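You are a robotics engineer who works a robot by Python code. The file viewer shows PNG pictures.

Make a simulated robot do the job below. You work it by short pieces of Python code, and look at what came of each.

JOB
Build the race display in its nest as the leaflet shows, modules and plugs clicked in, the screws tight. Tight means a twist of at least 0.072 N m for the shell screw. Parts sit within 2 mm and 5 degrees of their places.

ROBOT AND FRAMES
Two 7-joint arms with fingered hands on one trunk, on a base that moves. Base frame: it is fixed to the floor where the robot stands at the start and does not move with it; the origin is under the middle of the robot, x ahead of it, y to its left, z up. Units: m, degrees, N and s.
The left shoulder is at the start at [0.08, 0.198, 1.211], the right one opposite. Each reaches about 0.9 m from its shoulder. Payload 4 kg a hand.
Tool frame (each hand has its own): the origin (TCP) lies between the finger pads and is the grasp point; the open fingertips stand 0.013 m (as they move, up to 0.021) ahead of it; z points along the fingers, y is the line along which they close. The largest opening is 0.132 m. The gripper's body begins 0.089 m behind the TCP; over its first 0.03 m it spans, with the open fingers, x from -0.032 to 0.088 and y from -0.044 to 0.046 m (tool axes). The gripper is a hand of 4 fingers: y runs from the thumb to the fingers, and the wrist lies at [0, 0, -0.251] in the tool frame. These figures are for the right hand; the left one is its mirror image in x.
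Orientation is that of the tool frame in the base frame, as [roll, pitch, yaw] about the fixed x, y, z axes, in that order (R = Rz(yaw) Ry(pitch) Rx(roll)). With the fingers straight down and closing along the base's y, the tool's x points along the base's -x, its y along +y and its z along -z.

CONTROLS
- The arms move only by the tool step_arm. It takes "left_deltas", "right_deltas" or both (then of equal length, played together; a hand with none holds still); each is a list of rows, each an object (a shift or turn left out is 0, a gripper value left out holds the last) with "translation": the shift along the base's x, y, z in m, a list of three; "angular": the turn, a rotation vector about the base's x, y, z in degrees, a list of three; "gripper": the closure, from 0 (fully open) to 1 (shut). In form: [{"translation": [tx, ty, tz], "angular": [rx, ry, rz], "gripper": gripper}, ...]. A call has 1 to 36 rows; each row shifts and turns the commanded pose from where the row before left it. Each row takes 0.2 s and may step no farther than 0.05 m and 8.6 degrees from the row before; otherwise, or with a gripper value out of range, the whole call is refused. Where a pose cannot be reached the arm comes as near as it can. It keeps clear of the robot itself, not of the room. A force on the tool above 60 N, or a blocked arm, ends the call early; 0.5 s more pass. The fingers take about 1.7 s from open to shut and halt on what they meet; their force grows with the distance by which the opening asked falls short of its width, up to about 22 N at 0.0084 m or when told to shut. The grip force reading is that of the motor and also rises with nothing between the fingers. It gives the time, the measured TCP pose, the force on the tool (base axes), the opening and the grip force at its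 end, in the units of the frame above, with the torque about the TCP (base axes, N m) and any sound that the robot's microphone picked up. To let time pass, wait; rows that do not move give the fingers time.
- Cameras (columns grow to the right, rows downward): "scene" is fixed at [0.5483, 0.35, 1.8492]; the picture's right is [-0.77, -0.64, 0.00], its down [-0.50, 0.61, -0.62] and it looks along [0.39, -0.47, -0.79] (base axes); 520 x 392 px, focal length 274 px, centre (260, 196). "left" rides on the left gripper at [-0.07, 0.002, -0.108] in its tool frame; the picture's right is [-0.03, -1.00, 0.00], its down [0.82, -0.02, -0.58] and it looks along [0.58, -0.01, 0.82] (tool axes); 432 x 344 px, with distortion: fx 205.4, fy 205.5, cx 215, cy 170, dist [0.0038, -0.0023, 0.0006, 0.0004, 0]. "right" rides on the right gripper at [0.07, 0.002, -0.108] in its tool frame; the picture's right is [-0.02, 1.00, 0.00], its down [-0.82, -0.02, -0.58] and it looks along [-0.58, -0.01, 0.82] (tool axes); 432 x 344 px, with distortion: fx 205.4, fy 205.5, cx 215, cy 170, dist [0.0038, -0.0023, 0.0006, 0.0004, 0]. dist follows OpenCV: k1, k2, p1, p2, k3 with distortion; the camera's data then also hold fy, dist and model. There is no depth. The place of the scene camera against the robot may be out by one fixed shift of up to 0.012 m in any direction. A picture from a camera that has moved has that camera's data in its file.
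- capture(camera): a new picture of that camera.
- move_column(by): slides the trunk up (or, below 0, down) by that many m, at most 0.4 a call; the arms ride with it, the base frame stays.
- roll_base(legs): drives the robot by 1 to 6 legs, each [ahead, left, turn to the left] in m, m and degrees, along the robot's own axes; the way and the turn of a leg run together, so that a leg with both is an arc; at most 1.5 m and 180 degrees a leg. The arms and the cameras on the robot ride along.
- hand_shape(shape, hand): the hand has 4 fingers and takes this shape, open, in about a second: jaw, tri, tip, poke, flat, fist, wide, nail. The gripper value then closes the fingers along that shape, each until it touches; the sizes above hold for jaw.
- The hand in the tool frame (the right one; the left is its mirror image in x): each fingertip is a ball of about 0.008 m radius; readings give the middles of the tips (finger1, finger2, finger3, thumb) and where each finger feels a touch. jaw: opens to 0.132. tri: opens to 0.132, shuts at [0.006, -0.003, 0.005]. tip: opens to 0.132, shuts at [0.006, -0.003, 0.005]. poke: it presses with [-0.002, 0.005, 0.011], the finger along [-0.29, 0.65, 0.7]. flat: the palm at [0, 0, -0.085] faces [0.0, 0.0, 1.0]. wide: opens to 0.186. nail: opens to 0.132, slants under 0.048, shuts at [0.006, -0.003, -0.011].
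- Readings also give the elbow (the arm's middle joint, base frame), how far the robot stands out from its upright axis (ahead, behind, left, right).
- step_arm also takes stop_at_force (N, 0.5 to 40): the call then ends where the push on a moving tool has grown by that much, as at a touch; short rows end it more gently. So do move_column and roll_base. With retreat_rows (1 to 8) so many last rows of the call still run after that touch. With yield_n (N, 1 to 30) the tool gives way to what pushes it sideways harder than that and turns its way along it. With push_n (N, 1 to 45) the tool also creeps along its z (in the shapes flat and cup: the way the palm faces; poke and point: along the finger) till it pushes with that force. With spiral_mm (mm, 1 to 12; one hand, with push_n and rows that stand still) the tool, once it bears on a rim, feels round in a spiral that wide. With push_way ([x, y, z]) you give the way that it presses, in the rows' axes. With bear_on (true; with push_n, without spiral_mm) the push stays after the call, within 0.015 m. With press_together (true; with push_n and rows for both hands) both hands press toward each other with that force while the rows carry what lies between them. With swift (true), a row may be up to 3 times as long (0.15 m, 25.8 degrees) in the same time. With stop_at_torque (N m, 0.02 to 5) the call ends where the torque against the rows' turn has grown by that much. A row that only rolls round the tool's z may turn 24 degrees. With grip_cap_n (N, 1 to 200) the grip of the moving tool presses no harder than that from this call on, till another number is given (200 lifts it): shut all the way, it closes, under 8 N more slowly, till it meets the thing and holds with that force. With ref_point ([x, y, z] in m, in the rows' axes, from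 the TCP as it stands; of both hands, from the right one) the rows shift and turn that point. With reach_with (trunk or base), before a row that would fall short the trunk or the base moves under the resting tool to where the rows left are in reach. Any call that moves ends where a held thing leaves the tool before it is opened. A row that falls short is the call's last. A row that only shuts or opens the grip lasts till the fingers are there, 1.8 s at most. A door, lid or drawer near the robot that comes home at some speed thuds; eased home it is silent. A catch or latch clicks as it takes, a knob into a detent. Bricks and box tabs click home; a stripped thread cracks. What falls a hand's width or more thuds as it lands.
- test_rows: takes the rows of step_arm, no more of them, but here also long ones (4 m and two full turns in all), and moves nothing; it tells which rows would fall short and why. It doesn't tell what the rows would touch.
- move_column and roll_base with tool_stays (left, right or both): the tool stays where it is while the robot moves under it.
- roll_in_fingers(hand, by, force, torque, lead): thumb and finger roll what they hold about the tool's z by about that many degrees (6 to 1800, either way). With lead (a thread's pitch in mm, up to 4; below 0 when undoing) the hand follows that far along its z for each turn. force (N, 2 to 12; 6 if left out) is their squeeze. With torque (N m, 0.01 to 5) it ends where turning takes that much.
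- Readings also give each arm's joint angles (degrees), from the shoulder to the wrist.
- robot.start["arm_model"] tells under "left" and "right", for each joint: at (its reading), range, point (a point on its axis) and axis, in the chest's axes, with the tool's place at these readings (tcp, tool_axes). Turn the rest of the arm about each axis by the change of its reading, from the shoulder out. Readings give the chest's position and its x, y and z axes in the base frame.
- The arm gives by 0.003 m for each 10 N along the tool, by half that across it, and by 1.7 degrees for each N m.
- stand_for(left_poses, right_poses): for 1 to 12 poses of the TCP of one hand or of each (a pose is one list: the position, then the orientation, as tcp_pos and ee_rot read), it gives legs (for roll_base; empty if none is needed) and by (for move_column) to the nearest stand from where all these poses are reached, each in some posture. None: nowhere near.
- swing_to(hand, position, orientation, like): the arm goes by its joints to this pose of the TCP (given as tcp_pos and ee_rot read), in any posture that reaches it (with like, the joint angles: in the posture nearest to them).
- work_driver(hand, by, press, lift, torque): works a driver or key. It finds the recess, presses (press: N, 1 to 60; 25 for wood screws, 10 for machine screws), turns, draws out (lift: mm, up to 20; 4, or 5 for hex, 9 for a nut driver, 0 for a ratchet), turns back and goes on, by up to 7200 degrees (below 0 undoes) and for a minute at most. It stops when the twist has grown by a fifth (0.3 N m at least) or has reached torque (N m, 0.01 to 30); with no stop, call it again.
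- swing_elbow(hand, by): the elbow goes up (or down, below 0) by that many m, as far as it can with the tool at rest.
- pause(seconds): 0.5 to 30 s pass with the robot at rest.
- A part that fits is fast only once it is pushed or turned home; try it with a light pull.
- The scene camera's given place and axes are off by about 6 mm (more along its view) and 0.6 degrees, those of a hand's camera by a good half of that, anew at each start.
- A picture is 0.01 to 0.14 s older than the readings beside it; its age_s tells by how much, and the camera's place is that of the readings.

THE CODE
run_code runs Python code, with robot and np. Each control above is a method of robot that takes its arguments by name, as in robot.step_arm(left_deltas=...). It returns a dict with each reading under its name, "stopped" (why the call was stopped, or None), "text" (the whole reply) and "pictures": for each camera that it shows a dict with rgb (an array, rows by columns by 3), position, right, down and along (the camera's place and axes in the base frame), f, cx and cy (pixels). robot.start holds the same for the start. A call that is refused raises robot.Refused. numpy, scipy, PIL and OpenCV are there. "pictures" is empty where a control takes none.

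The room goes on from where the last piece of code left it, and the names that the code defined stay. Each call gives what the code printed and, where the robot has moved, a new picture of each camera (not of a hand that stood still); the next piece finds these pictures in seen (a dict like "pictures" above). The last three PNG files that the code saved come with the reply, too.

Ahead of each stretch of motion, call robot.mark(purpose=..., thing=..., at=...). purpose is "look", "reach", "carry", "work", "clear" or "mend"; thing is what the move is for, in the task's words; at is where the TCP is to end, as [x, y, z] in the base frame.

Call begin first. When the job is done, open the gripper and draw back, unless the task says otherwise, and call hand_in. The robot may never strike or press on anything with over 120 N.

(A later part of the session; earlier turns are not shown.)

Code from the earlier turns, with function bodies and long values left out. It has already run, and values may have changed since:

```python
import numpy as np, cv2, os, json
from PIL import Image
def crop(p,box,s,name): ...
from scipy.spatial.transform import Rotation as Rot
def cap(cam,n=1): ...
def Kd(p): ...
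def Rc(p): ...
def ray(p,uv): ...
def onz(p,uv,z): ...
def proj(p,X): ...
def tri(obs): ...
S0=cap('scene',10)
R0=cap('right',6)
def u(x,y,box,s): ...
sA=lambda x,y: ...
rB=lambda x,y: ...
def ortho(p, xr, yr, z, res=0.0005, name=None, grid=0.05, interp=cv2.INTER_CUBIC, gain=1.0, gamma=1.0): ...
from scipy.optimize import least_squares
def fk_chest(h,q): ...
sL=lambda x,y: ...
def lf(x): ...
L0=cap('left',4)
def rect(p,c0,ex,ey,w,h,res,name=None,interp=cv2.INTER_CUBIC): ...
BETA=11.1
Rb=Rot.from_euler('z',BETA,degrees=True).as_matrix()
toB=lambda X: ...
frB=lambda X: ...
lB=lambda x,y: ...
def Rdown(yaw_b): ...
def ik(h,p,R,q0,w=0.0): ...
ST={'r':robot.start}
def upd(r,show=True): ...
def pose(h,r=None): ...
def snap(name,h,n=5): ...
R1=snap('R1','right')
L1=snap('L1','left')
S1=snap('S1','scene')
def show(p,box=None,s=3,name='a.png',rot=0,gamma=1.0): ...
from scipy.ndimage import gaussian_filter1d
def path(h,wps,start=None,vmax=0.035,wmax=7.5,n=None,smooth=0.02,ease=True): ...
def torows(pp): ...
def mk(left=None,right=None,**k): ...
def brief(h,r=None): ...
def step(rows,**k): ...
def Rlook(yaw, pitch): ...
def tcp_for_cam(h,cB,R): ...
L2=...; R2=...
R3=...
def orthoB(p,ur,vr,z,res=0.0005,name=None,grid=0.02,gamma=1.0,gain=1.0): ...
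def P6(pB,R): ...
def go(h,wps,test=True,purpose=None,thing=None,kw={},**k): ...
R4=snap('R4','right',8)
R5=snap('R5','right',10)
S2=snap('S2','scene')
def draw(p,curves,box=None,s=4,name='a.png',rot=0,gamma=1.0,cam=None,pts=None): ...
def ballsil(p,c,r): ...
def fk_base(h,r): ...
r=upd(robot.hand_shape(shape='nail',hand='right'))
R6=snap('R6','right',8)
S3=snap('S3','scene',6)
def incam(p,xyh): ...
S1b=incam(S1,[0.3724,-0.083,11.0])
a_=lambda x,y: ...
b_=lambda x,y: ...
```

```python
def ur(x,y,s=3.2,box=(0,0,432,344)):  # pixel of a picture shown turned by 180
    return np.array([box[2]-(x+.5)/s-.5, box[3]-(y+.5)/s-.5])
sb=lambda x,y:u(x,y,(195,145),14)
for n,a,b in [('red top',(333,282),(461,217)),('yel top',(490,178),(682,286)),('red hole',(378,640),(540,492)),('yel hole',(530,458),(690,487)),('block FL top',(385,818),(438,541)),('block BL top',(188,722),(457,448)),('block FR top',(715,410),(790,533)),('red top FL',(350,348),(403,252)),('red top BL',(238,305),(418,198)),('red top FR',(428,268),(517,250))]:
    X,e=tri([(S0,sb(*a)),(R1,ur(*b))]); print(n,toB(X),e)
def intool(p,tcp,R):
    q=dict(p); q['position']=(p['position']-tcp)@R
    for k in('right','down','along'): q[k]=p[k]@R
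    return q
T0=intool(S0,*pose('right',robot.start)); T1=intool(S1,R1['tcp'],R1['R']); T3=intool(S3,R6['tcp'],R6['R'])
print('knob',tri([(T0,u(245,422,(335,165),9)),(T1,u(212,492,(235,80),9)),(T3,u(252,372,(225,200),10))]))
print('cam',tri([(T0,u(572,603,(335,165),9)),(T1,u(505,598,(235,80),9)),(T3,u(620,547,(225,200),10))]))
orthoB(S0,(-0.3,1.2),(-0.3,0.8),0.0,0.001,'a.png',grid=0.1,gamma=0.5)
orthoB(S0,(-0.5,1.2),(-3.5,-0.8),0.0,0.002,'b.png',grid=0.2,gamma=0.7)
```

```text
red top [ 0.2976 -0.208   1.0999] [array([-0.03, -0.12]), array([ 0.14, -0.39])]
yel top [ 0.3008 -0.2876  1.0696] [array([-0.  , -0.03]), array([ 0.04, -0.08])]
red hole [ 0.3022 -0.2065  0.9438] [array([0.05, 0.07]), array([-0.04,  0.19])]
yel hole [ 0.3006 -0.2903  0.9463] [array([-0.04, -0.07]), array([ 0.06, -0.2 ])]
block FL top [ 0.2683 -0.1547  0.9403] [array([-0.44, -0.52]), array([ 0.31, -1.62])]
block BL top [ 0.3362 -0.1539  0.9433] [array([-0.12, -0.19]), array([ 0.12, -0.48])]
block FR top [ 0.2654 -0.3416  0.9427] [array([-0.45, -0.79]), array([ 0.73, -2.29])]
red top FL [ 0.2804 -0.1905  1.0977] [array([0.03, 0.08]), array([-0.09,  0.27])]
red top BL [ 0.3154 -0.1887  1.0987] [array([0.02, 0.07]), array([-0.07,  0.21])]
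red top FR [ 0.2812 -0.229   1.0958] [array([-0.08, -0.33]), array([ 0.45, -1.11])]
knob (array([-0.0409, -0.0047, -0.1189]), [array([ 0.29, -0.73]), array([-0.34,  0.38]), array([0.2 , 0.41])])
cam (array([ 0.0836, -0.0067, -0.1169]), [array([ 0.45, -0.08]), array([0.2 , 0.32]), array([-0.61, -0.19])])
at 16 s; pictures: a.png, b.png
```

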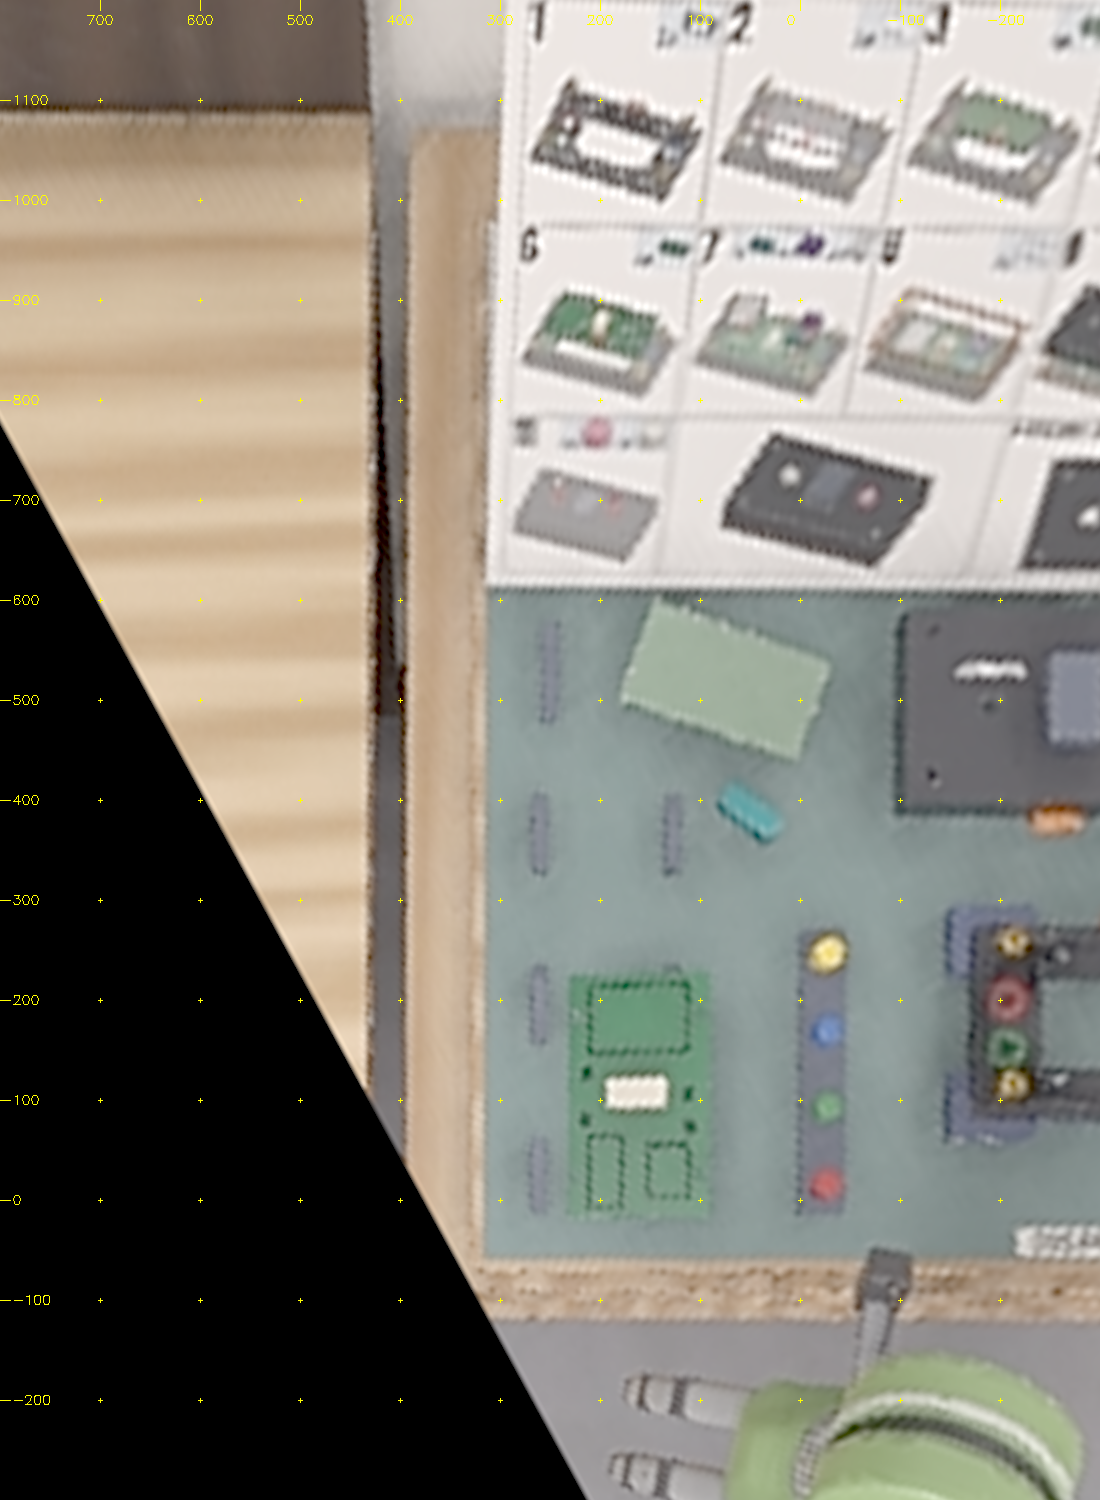

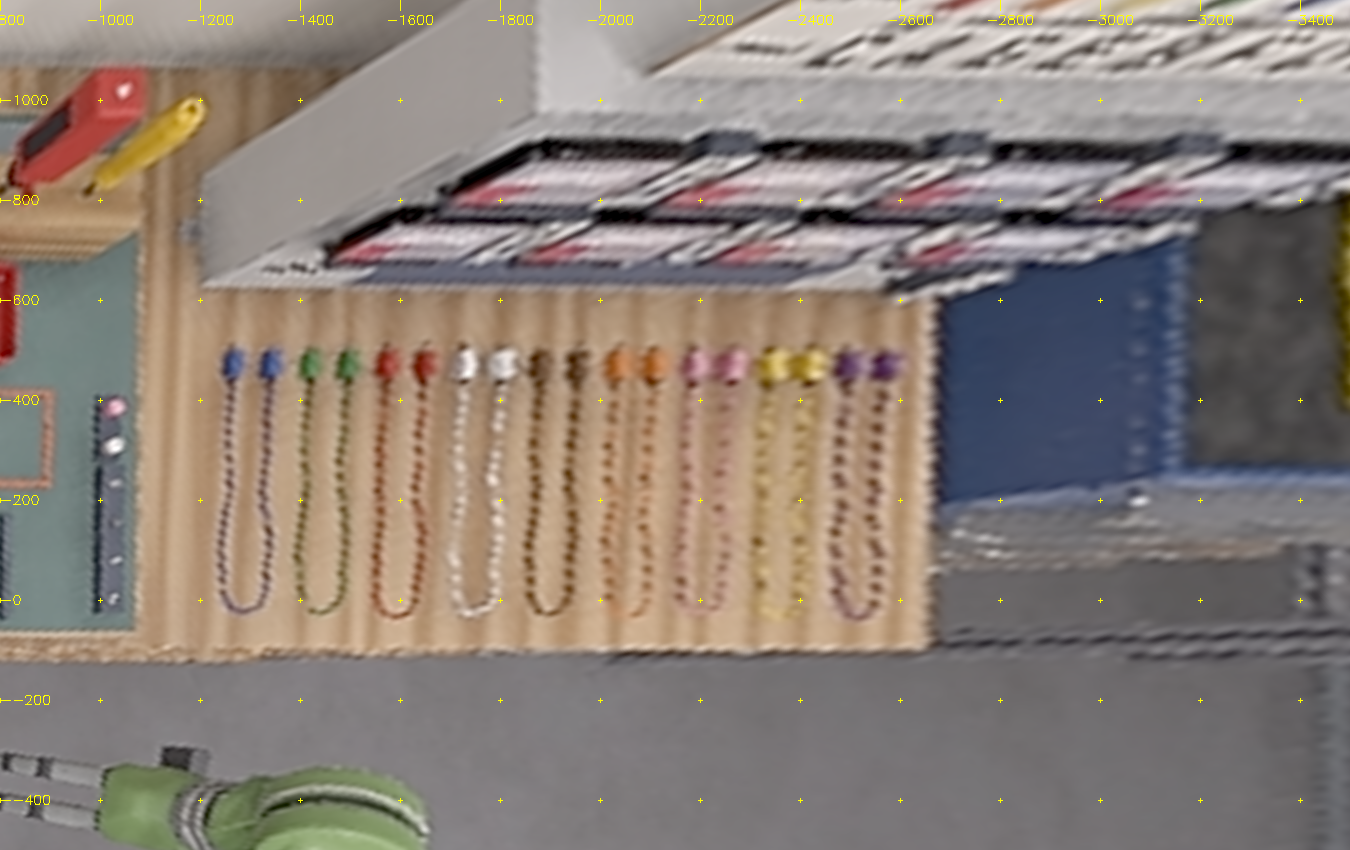

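```python
show(L0,(0,0,140,330),4,'a.png'); show(L1,(0,100,140,330),5,'b.png')
for z in (0,0.3,0.6,0.9): print(z,toB(onz(L0,[(110,95),(50,140),(5,176),(0,147)],z)).round(2).tolist(),toB(onz(L1,[(30,218),(26,275)],z)).round(2).tolist())
print(tri([(L0,(22,183)),(L1,(26,275))]))
```

```text
0 [[-0.36, 0.78, 0.0], [-0.54, 1.25, 0.0], [-0.73, 1.71, 0.0], [-0.53, 1.57, 0.0]] [[-1.25, 1.75, 0.0], [-2.23, 2.28, 0.0]]
0.3 [[-0.3, 0.62, 0.3], [-0.43, 0.96, 0.3], [-0.57, 1.29, 0.3], [-0.43, 1.2, 0.3]] [[-0.9, 1.36, 0.3], [-1.64, 1.76, 0.3]]
0.6 [[-0.24, 0.46, 0.6], [-0.33, 0.67, 0.6], [-0.41, 0.88, 0.6], [-0.32, 0.82, 0.6]] [[-0.55, 0.97, 0.6], [-1.05, 1.24, 0.6]]
0.9 [[-0.19, 0.3, 0.9], [-0.22, 0.38, 0.9], [-0.25, 0.46, 0.9], [-0.22, 0.44, 0.9]] [[-0.2, 0.58, 0.9], [-0.46, 0.72, 0.9]]
(array([0.4767, 0.4493, 0.9651]), [array([-97.79,  31.12]), array([ 41.62, -20.11])])
at 16 s; pictures: a.png, b.png
```

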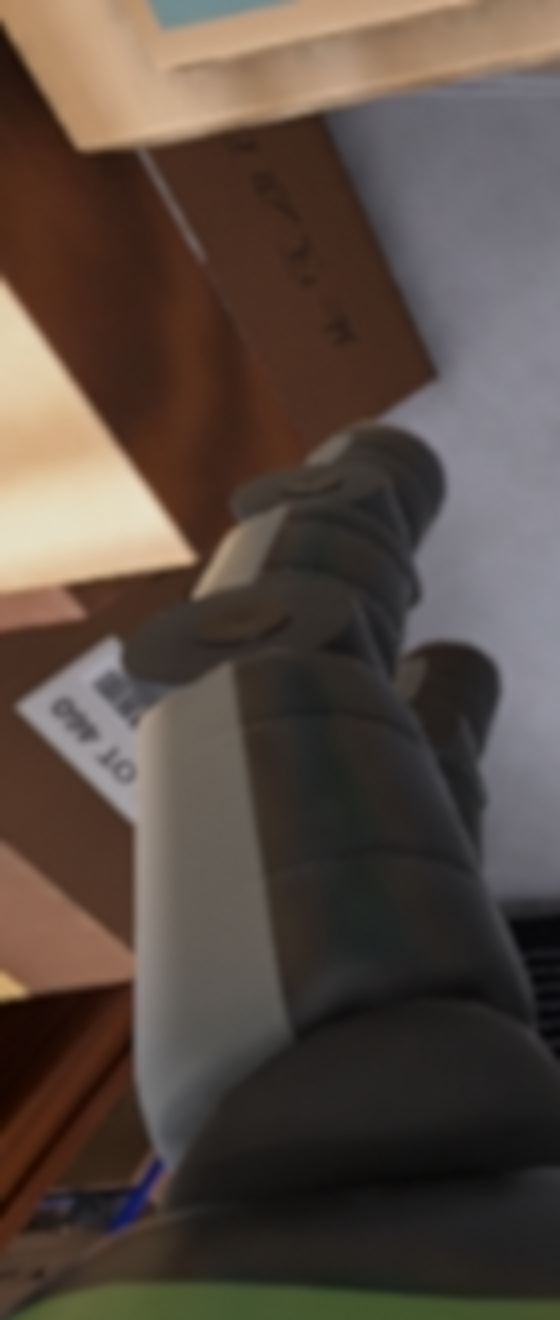

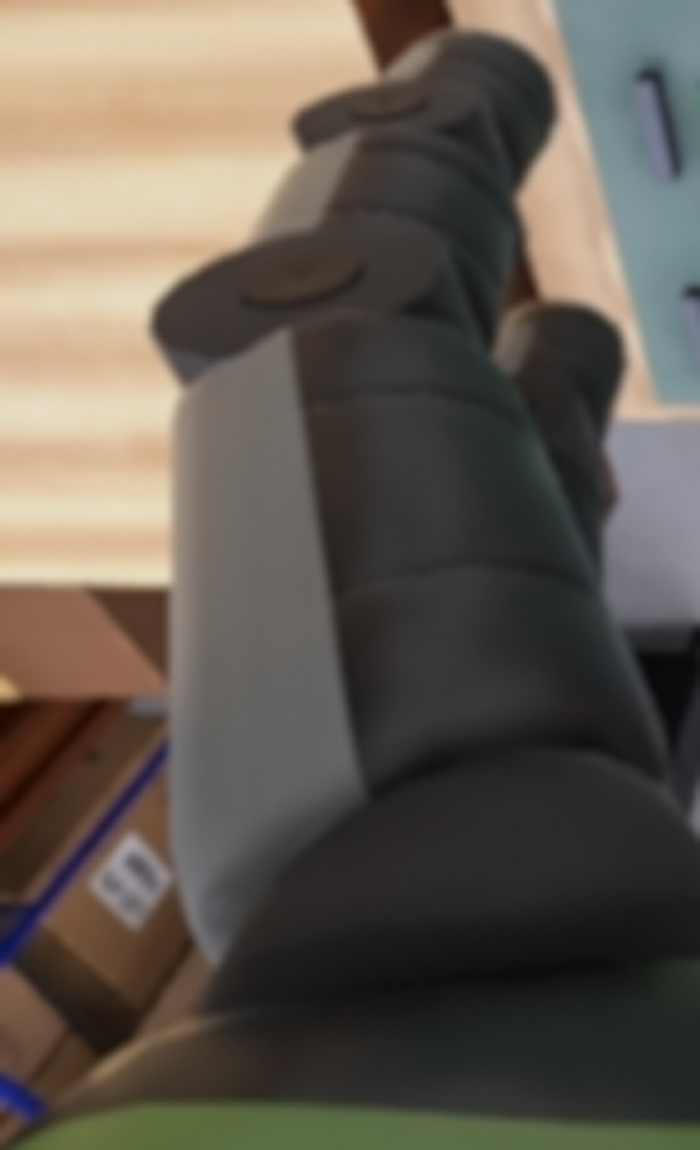

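```python
def leg_to(uB,vB,hB):
    x,y,h=ST['r']['robot x, y, heading']; T=frB([uB,vB,0])[:2]; th=np.radians(BETA+hB-h)
    d=T-np.array([x,y]); a=np.radians(h)+th/2; k=np.sinc(th/2/np.pi)
    c,s=np.cos(a),np.sin(a); return [float((c*d[0]+s*d[1])/k),float((-s*d[0]+c*d[1])/k),float(np.degrees(th))]
def base():
    x,y,h=ST['r']['robot x, y, heading']; C=np.array(ST['r']['chest axes']).T; c=np.array(ST['r']['chest position'])
    print('base B',toB([x,y,0])[:2],'head',round(h-BETA,1),'R shoulder',toB(c+C@[0.0764,-0.1973,0]))
lg=leg_to(-0.428,-0.28,65); print(lg)
robot.mark(purpose='reach',thing='lens',at=[float(x) for x in frB([0.384,-0.248,0.885])])
r=upd(robot.roll_base(legs=[lg],tool_stays='right')); base(); brief('right'); brief('left'); print(r['time'])
R7=snap('R7','right',8)
```

```text
[-0.12282180322244143, -0.23894939879360086, 65.1]
base B [-0.4303 -0.2703] head 64.8 R shoulder [-0.2172 -0.2854  1.333 ]
right B [-0.0024  0.0101  0.9665] yaw,tx,ty [ 0.  -0.2  0.2] F [0.1, -0.1, -0.2] T [0.0, 0.01, 0.01] open 0.132 grip 0.1 q [11.0, -36.4, 96.4, 50.5, 56.6, -143.4, 20.5]
left B [-0.5853  0.3294  1.0317] yaw,tx,ty [154.9  -0.    0.4] F [-0.5, 0.1, -0.4] T [0.01, -0.01, 0.02] open 0.1318 grip 0.0 q [26.3, -5.3, 86.2, 36.4, 108.4, 160.6, -97.7]
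25.5
at 26 s; pictures: scene, right, left
```

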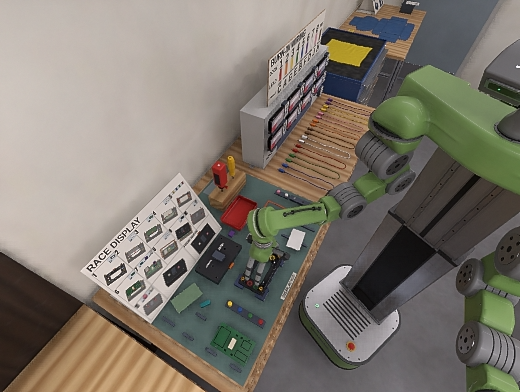

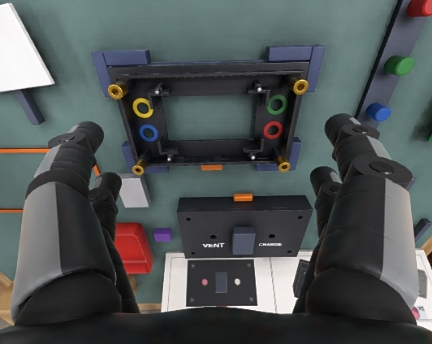

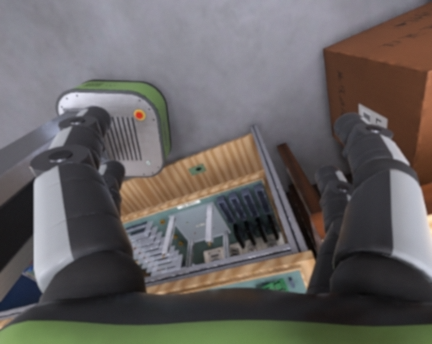

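```python
from scipy.ndimage import map_coordinates, gaussian_filter
def circ(c,r,n=32,a0=0,a1=360):
    t=np.radians(np.linspace(a0,a1,n,endpoint=(a1-a0<360))); c=np.array(c,float)
    P=c+r*np.c_[np.cos(t),np.sin(t),0*t]; T=np.c_[-np.sin(t),np.cos(t),0*t]; return P,T
def seg(a,b,n=12,m=0.08):
    a=np.array(a,float);b=np.array(b,float); t=np.linspace(m,1-m,n)[:,None]
    return a+(b-a)*t,np.tile((b-a)/np.linalg.norm(b-a),(n,1))
def camcorr(p,d):  # d: shift (base, m) and small turn (base, rad)
    q=dict(p); q['position']=p['position']+d[:3]; Rr=Rot.from_rotvec(d[3:]).as_matrix(); M=Rc(p)@Rr.T
    q['right'],q['down'],q['along']=M; return q
def fastproj(p,X):
    Xc=(X-p['position'])@Rc(p).T; x=Xc[:,0]/Xc[:,2]; y=Xc[:,1]/Xc[:,2]
    k1,k2,p1,p2,k3=p.get('dist',np.zeros(5)); r2=x*x+y*y; f=1+k1*r2+k2*r2*r2
    xd=x*f+2*p1*x*y+p2*(r2+2*x*x); yd=y*f+p1*(r2+2*y*y)+2*p2*x*y
    return np.c_[p['f']*xd+p['cx'],p.get('fy',p['f'])*yd+p['cy']]
def img(p):
    if 'lin' not in p: p['lin']=p.get('rgbf',p['rgb']).astype(np.float32)
    return p['lin']
def findedges(p,cam,P,T,rng=2.5,thr=6,mask=None):
    uv=fastproj(cam,P); t=fastproj(cam,P+T*1e-4)-uv; t/=np.linalg.norm(t,axis=1,keepdims=True); n=np.c_[-t[:,1],t[:,0]]
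    s=np.arange(-rng-1,rng+1.01,0.125); im=img(p)
    prof=0
    for o in(-0.7,0,0.7):
        Q=uv[:,None]+n[:,None]*s[None,:,None]+t[:,None]*o
        prof=prof+np.stack([map_coordinates(im[...,c],[Q[...,1],Q[...,0]],order=1,mode='nearest') for c in range(3)],-1)/3
    g=np.linalg.norm(gaussian_filter1d(prof,4,axis=1,order=1),axis=2)*8
    g2=g*np.exp(-0.5*(s/(rng*1.2))**2); g2[:,np.abs(s)>rng]=0
    i=g2.argmax(1); ar=np.arange(len(i))
    for _ in range(6):
        i=np.clip(i,1,len(s)-2); i=i+(g[ar,i+1]>g[ar,i])*1-(g[ar,i-1]>g[ar,i])*1
    i=np.clip(i,1,len(s)-2); den=g[ar,i-1]-2*g[ar,i]+g[ar,i+1]
    off=s[i]+0.125*np.clip(0.5*(g[ar,i-1]-g[ar,i+1])/np.where(den<0,den,-1),-1,1)
    H,W=im.shape[:2]; ok=(g[ar,i]>thr)&(np.abs(off)<rng)&(uv[:,0]>3)&(uv[:,0]<W-4)&(uv[:,1]>3)&(uv[:,1]<H-4)
    E=uv+n*off[:,None]
    m=p.get('mask') if mask is None else mask
    if m is not None: ok&=~m[np.clip(np.round(E[:,1]).astype(int),0,H-1),np.clip(np.round(E[:,0]).astype(int),0,W-1)]
    return E,n,ok
def edgefit(views,model,x0,prior,its=(3,2,1.5,1.2),thr=6,verbose=True):
    """views: list of (pic, camfun(x)); model(x,k)->(P,T) base frame; prior(x)->residuals"""
    x=np.array(x0,float)
    for rng in its:
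        obs=[]
        for k,(p,cf) in enumerate(views):
            P,T=model(x,k); obs.append(findedges(p,cf(x),P,T,rng,thr))
        def f(x):
            rs=[]
            for k,(p,cf) in enumerate(views):
                E,n,ok=obs[k]; P,T=model(x,k); d=((fastproj(cf(x),P)-E)*n).sum(1)[ok]/0.3
                rs.append(np.sign(d)*np.sqrt(2*np.log1p(d*d/2)) *0.5)
            return np.r_[np.concatenate(rs),prior(x)]
        r=least_squares(f,x,x_scale='jac',diff_step=None,max_nfev=30); x=r.x
    if verbose:
        for k,(p,cf) in enumerate(views):
            E,n,ok=obs[k]; d=((fastproj(cf(x),model(x,k)[0])-E)*n).sum(1)[ok]; print('view',k,'n',ok.sum(),'/',len(ok),'med px %.2f'%np.median(np.abs(d)))
    try: sd=np.sqrt(np.diag(np.linalg.inv(r.jac.T@r.jac)))
    except: sd=None
    return x,sd,obs
def cat(fs): return np.concatenate([f[0] for f in fs]),np.concatenate([f[1] for f in fs])
def place(PT,u_,v_,z_,yaw):  # local mm -> base m
    Rz=Rb@Rot.from_euler('z',yaw,degrees=True).as_matrix(); return PT[0]@Rz.T/1000+frB(np.array([u_,v_,z_])/1000),PT[1]@Rz.T
def overlay(p,cam,PT,box,s,name,rot=2,gamma=0.6,obs=None):
    a=draw(p,[],box,s,None,0,gamma).copy()
    for q in (fastproj(cam,PT[0])-np.array(box[:2])+.5)*s-.5: cv2.circle(a,(int(round(q[0]*4)),int(round(q[1]*4))),6,(255,0,0),-1,cv2.LINE_AA,2)
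    if obs is not None:
        for q in (obs[0][obs[2]]-np.array(box[:2])+.5)*s-.5: cv2.circle(a,(int(round(q[0]*4)),int(round(q[1]*4))),4,(0,255,255),-1,cv2.LINE_AA,2)
    a=np.ascontiguousarray(np.rot90(a,rot))
    if name: Image.fromarray(a).save(name)
    return a
# first guesses by triangulation R4/R5
r5=lambda x,y:ur(x,y,6,(90,30,340,185)); r4=lambda x,y:ur(x,y,7,(0,0,220,110))
for n,a,b in [('post FL',(313,120),(396,412)),('ring red',(382,342),(389,672)),('pin FL',(502,178),(627,517)),('pin FR',(1008,167),(1428,686)),('nest FL corner',(253,101),(192,203)),('nest FL end',(212,268),(155,498)),('nest FL end2',(488,98),(514,263)),('win FL',(503,290),(550,610)),('bracket FL',(447,207),(518,520)),('bracket end',(433,285),(517,668))]:
    X,e=tri([(R5,r5(*a)),(R4,r4(*b))]); print(n,toB(X)*1000,e)
```

```text
post FL [ 40.6519  72.7749 911.9433] [array([ 0.38, -0.39]), array([-0.47,  0.45])]
ring red [ 17.1071  66.121  878.9351] [array([ 0.25, -0.26]), array([-0.29,  0.31])]
pin FL [ 36.4086  44.027  900.2338] [array([ 0.25, -0.28]), array([-0.33,  0.32])]
pin FR [ 36.3454 -40.1585 901.0897] [array([ 0.14, -0.18]), array([-0.26,  0.17])]
nest FL corner [ 64.5404  96.3795 883.6398] [array([ 0.2, -0.2]), array([-0.24,  0.22])]
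nest FL end [ 29.4143  96.4984 883.2027] [array([ 0.46, -0.42]), array([-0.51,  0.51])]
nest FL end2 [ 65.1558  52.0927 882.5991] [array([ 0.09, -0.11]), array([-0.13,  0.11])]
win FL [ 26.9708  46.5598 877.8785] [array([ 0.2 , -0.23]), array([-0.26,  0.26])]
bracket FL [ 34.588   54.403  893.7202] [array([ 0.44, -0.48]), array([-0.56,  0.55])]
bracket end [ 20.1521  54.7955 893.8758] [array([ 0.33, -0.36]), array([-0.41,  0.43])]
at 26 s; pictures: none, as the robot has not moved
```

```python
def fingermask(p):
    a=img(p); g=a.mean(2); sat=a.max(2)-a.min(2)
    m=np.zeros(g.shape,np.uint8)
    cv2.fillPoly(m,[np.array([(0,344),(0,320),(18,200),(46,138),(75,118),(106,120),(108,160),(125,175),(122,215),(142,308),(290,308),(312,230),(306,170),(324,160),(322,115),(350,110),(382,125),(414,170),(420,310),(432,320),(432,344)])],1)
    return m>0
MOPEN=fingermask(R5)
for p in (R0,R1,R2,R3,R4,R5,R6,R7): p['mask']=MOPEN
def nestfeat(g):
    ru,rv,rr,pu,pv,pr,pz,nu,nv,nz,wu,wv=g; F=[]
    for su in(-1,1):
        for sv in(-1,1):
            F.append(circ([su*ru,sv*rv,0],rr,28))
            F.append(circ([su*pu,sv*pv,pz],pr,20))
            F.append(seg([su*nu,sv*52,nz],[su*nu,sv*nv,nz],10))
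            F.append(seg([su*26,sv*nv,nz],[su*nu,sv*nv,nz],10))
    F.append(seg([-wu,-35,0],[-wu,35,0],16))
    for sv in(-1,1): F.append(seg([-15,sv*wv,0],[20,sv*wv,0],8))
    return cat(F)
g0=np.array([13,64.3,10,36.5,70.5,5.5,33,60.5,95,4.5,23,44.5])
vs=[R4,R5,R6,R7]
x0=np.r_[4,1.8,879,0,g0,np.zeros(6*len(vs))]
sc6=np.r_[[1e-3]*3,[1e-3]*3]
views=[(p,(lambda x,p=p,k=k:camcorr(p,x[16+6*k:22+6*k]*sc6))) for k,p in enumerate(vs)]
model=lambda x,k:place(nestfeat(x[4:16]),*x[:4])
prior=lambda x:np.r_[x[16:]/np.tile([1,1,1,4,4,4],len(vs)),(x[4:16]-g0)/5]
x,sd,obs=edgefit(views,model,x0,prior,its=(4,3,2,1.5,1.2))
print(x[:4],sd[:4]);print(x[4:16]);print(sd[4:16]);print(x[16:].reshape(-1,6))
overlay(R5,views[1][1](x),model(x,1),(90,30,340,185),6,'a.png',obs=obs[1])
overlay(R4,views[0][1](x),model(x,0),(0,0,220,110),7,'b.png',obs=obs[0]);
```

```text
view 0 n 67 / 304 med px 0.14
view 1 n 296 / 304 med px 0.10
view 2 n 295 / 304 med px 0.11
view 3 n 296 / 304 med px 0.10
[  3.2837   3.744  880.3256  -0.1193] [0.7728 0.6164 2.0531 0.1176]
[12.9255 63.7663  9.4375 36.3584 70.2284  5.4662 32.622  60.4555 94.2226  4.7063 22.9429 43.9229]
[0.1362 0.6332 0.0986 0.3525 0.6859 0.0632 0.3933 0.5943 0.9369 0.2209 0.2422 0.4492]
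[[-0.3163  0.23    0.0845  2.4517 -0.018  -1.9137]
 [-0.0607  0.3928 -0.1625  6.3904  3.7998  0.5771]
 [-0.1745 -0.5807  0.094   5.1008  3.4498 -1.497 ]
 [ 0.5514 -0.0421 -0.0156  4.3771  0.9142  2.0298]]
at 26 s; pictures: a.png, b.png
```

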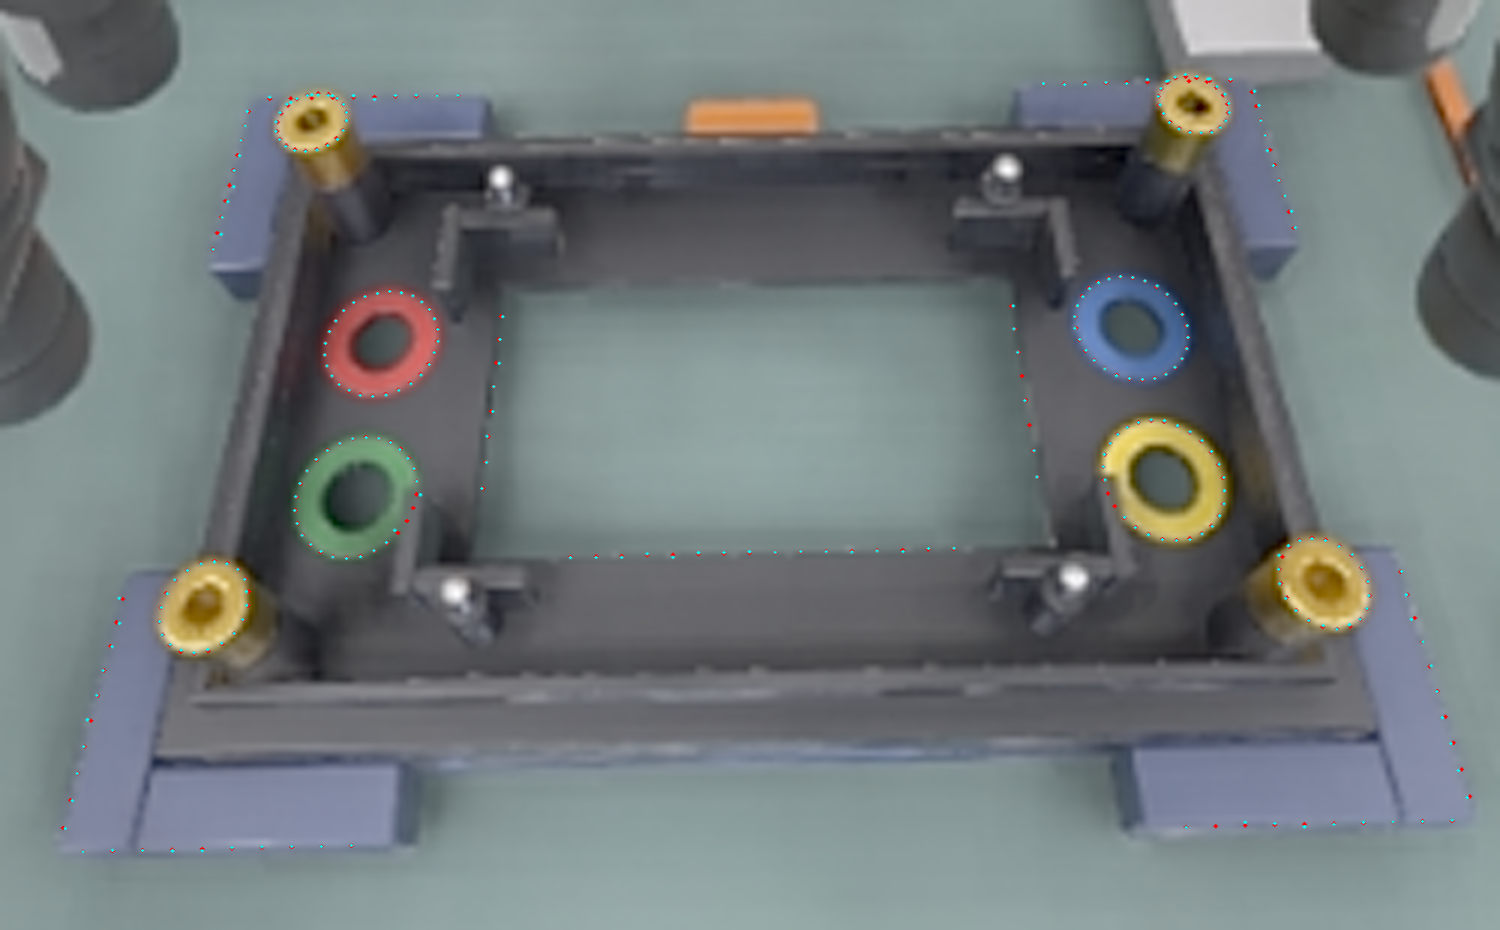

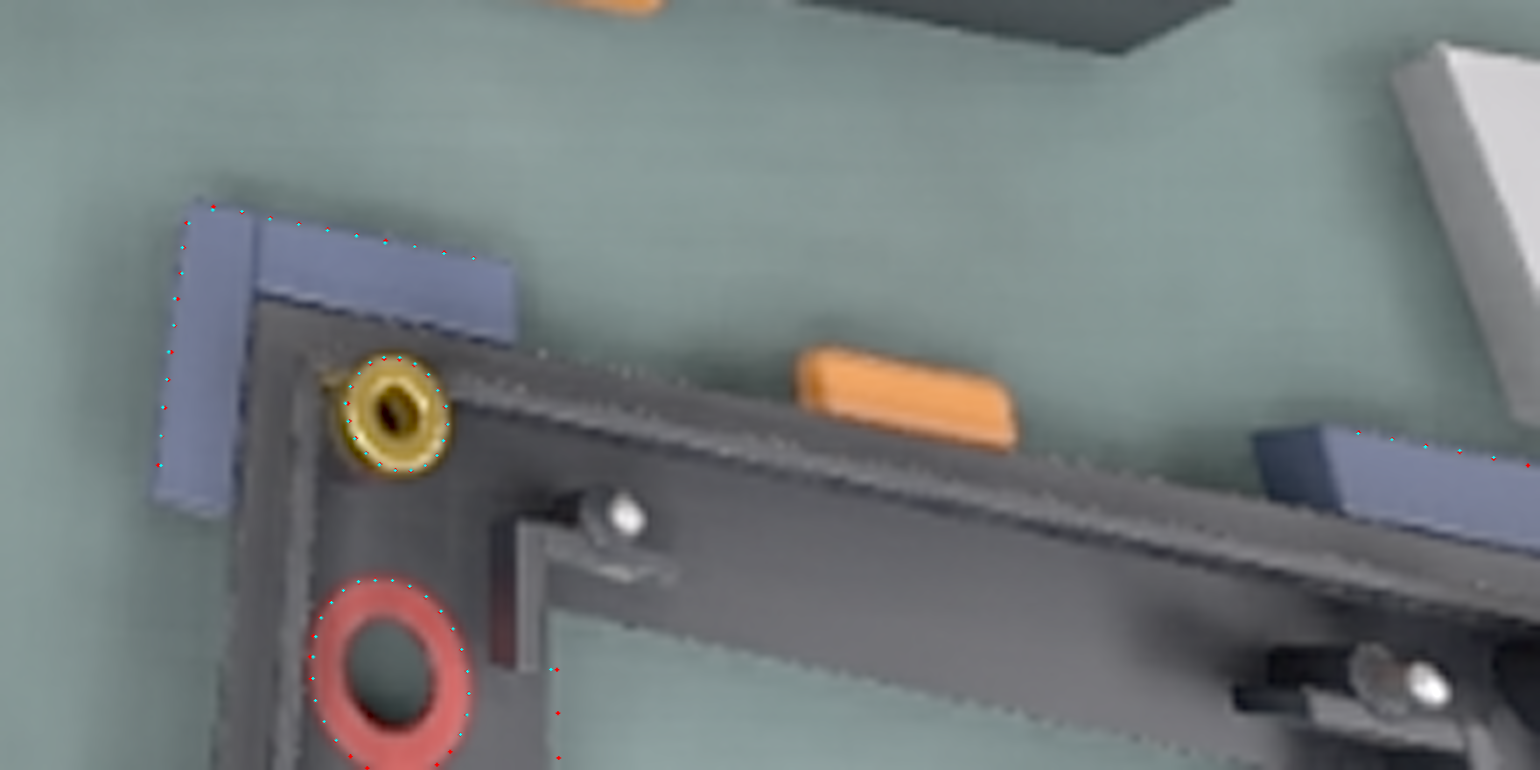

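```python
NG=x[4:16]*1.004; NG[:2]=[13,64]; NG[3:5]=[36.5,70.5]; NEST=x[:4].copy()
gv=lambda w:float(np.clip(1-w/0.132,0,1))
wps=[(frB([0.10,-0.08,1.05]),Rlook(0,10),gv(0.112)),(frB([0.235,-0.195,1.14]),Rlook(0,16)),(frB([0.345,-0.25,1.135]),Rlook(0,2))]
r=go('right',wps,purpose='reach',thing='lens',smooth=0.04)
print(r['right_fingertips']); base()
R8=snap('R8','right',8); S4=snap('S4','scene',4)
show(R8,None,3.2,'a.png',2,gamma=0.7)
```

```text
right hand would fall short: row 7, 9 (row 7: joint 3, 6 at its end (1 is at the shoulder); short by 0.024 m and 0.0 degrees; another posture of the arm reaches the last pose; with reach_with the robot looks for a place from which the rows are in reach)
right fingertips at the last pose, as now bent (base frame): [[1.164, -0.08, 1.13], [1.199, -0.073, 1.131], [1.227, -0.219, 1.131], [1.192, -0.225, 1.13]]
Traceback (most recent call last):
  File "code27", line 5, in <module>
    r=go('right',wps,purpose='reach',thing='lens',smooth=0.04)
  File "code15", line 6, in go
    if 'fall short' in t: print(t); raise RuntimeError('short')
                                    ^^^^^^^^^^^^^^^^^^^^^^^^^^^
RuntimeError: short
at 26 s; pictures: scene
```

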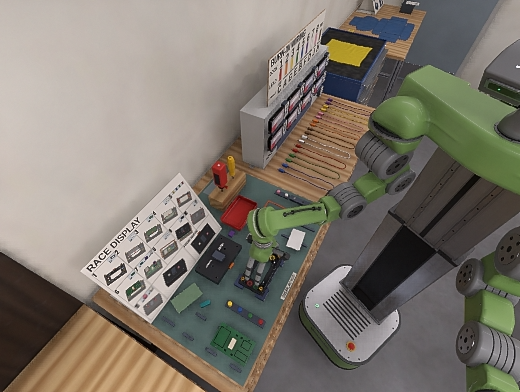

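```python
def tst(h,wps,**k):
    t=robot.test_rows(**mk(**{h:wps},**k))['text']; return t.split('\n')[0]
for p1,p2 in((18,26),(24,32),(28,38)):
    wps=[(frB([0.13,-0.09,1.04]),Rlook(0,p1),gv(0.112)),(frB([0.25,-0.20,1.135]),Rlook(0,p2)),(frB([0.32,-0.24,1.135]),Rlook(0,14)),(frB([0.365,-0.25,1.13]),Rlook(0,2))]
    print(p1,p2,tst('right',wps,smooth=0.03))
    print('  down',tst('right',wps+[(frB([0.384,-0.25,1.1]),Rdown(0)),(frB([0.384,-0.25,0.885]),Rdown(0))],smooth=0.03))
```

```text
18 26 every row is in reach
  down every row is in reach
24 32 every row is in reach
  down every row is in reach
28 38 every row is in reach
  down every row is in reach
at 26 s; pictures: scene
```

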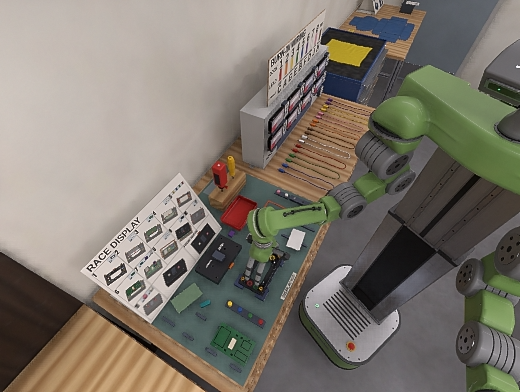

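```python
OBST={'red':([0.278,-0.230,0.94],[0.318,-0.187,1.10]),'yellow':([0.287,-0.303,0.94],[0.314,-0.275,1.07]),'block':([0.266,-0.344,0.87],[0.338,-0.153,0.945]),'wall':([0.483,-2,0],[1,2,3]),'rack':([0.235,-1.3,0.87],[0.36,-0.46,1.17])}
def handpts(op):
    y=op/2+0.008; S=[]
    for sx in(-1,1):
        for sy in(-1,1):
            yy=0.074 if sx<0 else y
            for t in np.linspace(0,1,5): S.append([sx*0.018,sy*(yy*(1-t)+max(0.04,yy-0.03)*t),0.005-0.094*t,0.008+0.004*t])
            S.append([sx*0.022,sy*0.034,-0.10,0.012]); S.append([sx*0.022,sy*0.034,-0.13,0.012])
    S+=[[0.08,0.002,-0.114,0.016],[0.055,0,-0.12,0.008],[-0.042,0,-0.12,0.013],[0,0,-0.17,0.038],[0,0,-0.21,0.04],[0,0,-0.251,0.05]]
    return np.array(S)
def clearance(h,wps,op=0.132,**k):
    S=handpts(op); out={}
    for p,R,g in path(h,wps,n=120,**k)[1]:
        Q=toB(p+S[:,:3]@R.T)
        for n,(lo,hi) in OBST.items():
            d=np.linalg.norm(np.maximum(np.maximum(np.array(lo)-Q,Q-np.array(hi)),0),axis=1)-S[:,3]
            out[n]=min(out.get(n,9),d.min())
        m=(Q[:,1]>-0.10)&(Q[:,2]<1.18)
        if m.any():
            d=-((Q[m,0]-0.228)*0.875-(Q[m,2]-0.878)*0.484)-S[m,3]; out['leaflet']=min(out.get('leaflet',9),d.min())
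    return {k:round(float(v)*1000) for k,v in out.items()}
wps=[(frB([0.13,-0.09,1.04]),Rlook(0,18),gv(0.112)),(frB([0.245,-0.20,1.14]),Rlook(0,27)),(frB([0.32,-0.24,1.14]),Rlook(0,14)),(frB([0.355,-0.25,1.135]),Rlook(0,1))]
print(clearance('right',wps,smooth=0.03))
r=go('right',wps,purpose='reach',thing='lens',smooth=0.03)
print(r['right_fingertips']); base()
R8=snap('R8','right',8); S4=snap('S4','scene',4)
show(R8,None,3.2,'a.png',2,gamma=0.7)
```

```text
{'red': 26, 'yellow': 52, 'block': 142, 'wall': 75, 'rack': 128, 'leaflet': 102}
right B [ 0.3553 -0.2514  1.1353] yaw,tx,ty [ 0.   0.1 -1.1] F [-1.0, 0.4, -0.3] T [0.02, 0.0, 0.04] open 0.1114 grip 0.0 q [61.8, 43.7, 58.7, 12.3, 61.9, -149.9, -25.1]
  > right joints allow a turn about the tool's z of: [200.0, -160.0]
[[0.018, 0.0648, 0.0052], [-0.0176, 0.0641, 0.0053], [-0.0182, -0.064, 0.005], [0.018, -0.0638, 0.0062]]
base B [-0.4304 -0.2702] head 64.8 R shoulder [-0.2165 -0.2868  1.3427]
at 30 s; pictures: scene, right, a.png
```

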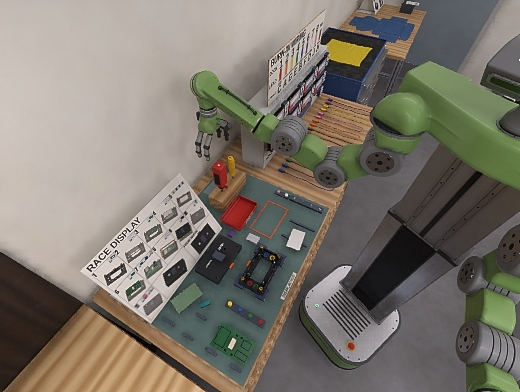

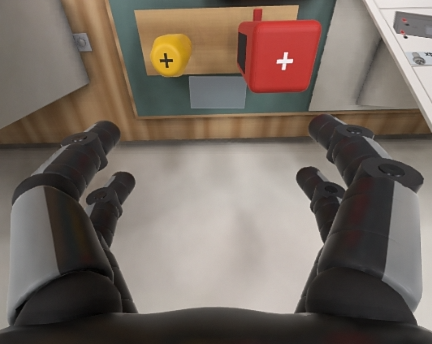

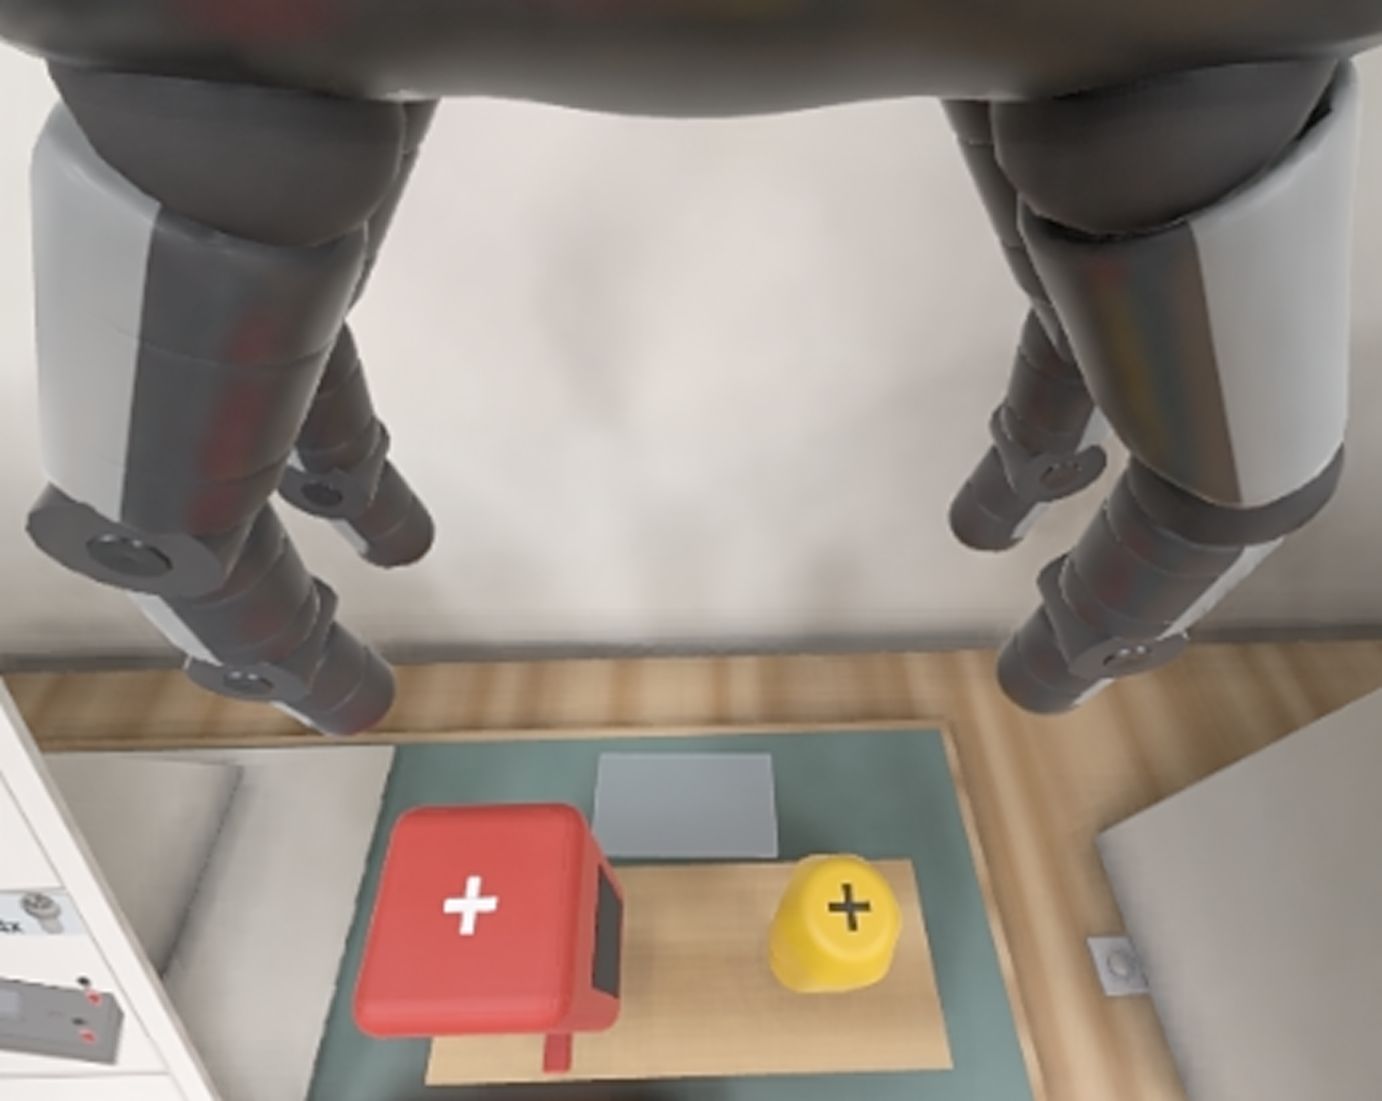

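```python
CR=np.array([0.0046,0.002,0])  # mean turn correction found above, base axes at yaw 0
R8c=camcorr(R8,np.r_[0,0,0,CR])
orthoB(R8c,(0.33,0.44),(-0.32,-0.17),0.877,0.00012,'a.png',grid=0.01)
R1c=camcorr(R1,np.r_[0,0,0,CR])
for n,a,b in [('red top',(470,905),(461,217)),('yel top',(849,906),(682,286)),('block FL',(426,1085),(438,541)),('block FR',(952,1068),(790,533)),('block BR',(912,858),(778,442)),('mat BR',(943,729),(830,428)),('bolt',(1122,965),(940,558))]:
    X,e=tri([(R8c,ur(*a)),(R1c,ur(*b))]); print(n,toB(X)*1000,e)
print('cam',toB(R8['position']))
print(toB(onz(R8c,[ur(578,1000),ur(570,830),ur(357,1010),ur(470,1037),ur(490,803)],1.095))*1000)
print(toB(onz(R8c,[ur(780,905),ur(902,915)],1.05))*1000)
```

```text
red top [ 306.4287 -205.43   1095.6806] [array([ 1.09, -0.18]), array([-0.59, -0.09])]
yel top [ 308.6278 -287.5934 1064.4866] [array([ 0.89, -0.2 ]), array([-0.51,  0.16])]
block FL [ 272.8951 -152.2123  938.6961] [array([-0.02,  0.  ]), array([0.01, 0.  ])]
block FR [ 273.0328 -343.0126  938.1232] [array([ 0.16, -0.03]), array([-0.1 ,  0.03])]
block BR [ 344.4064 -344.4382  935.6379] [array([ 0.5 , -0.11]), array([-0.34,  0.12])]
mat BR [ 429.2576 -400.7748  863.4177] [array([ 0.37, -0.1 ]), array([-0.27,  0.11])]
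bolt [ 307.8919 -458.876   859.8429] [array([ 1.11, -0.2 ]), array([-0.75,  0.29])]
cam [ 0.2837 -0.2514  1.243 ]
[[ 290.1935 -228.9156 1095.    ]
 [ 320.4415 -224.8013 1095.    ]
 [ 289.6804 -187.9666 1095.    ]
 [ 285.0973 -209.7036 1095.    ]
 [ 326.5499 -206.7556 1095.    ]]
[[ 311.4717 -273.3233 1050.    ]
 [ 308.3549 -304.6588 1050.    ]]
at 30 s; pictures: a.png
```

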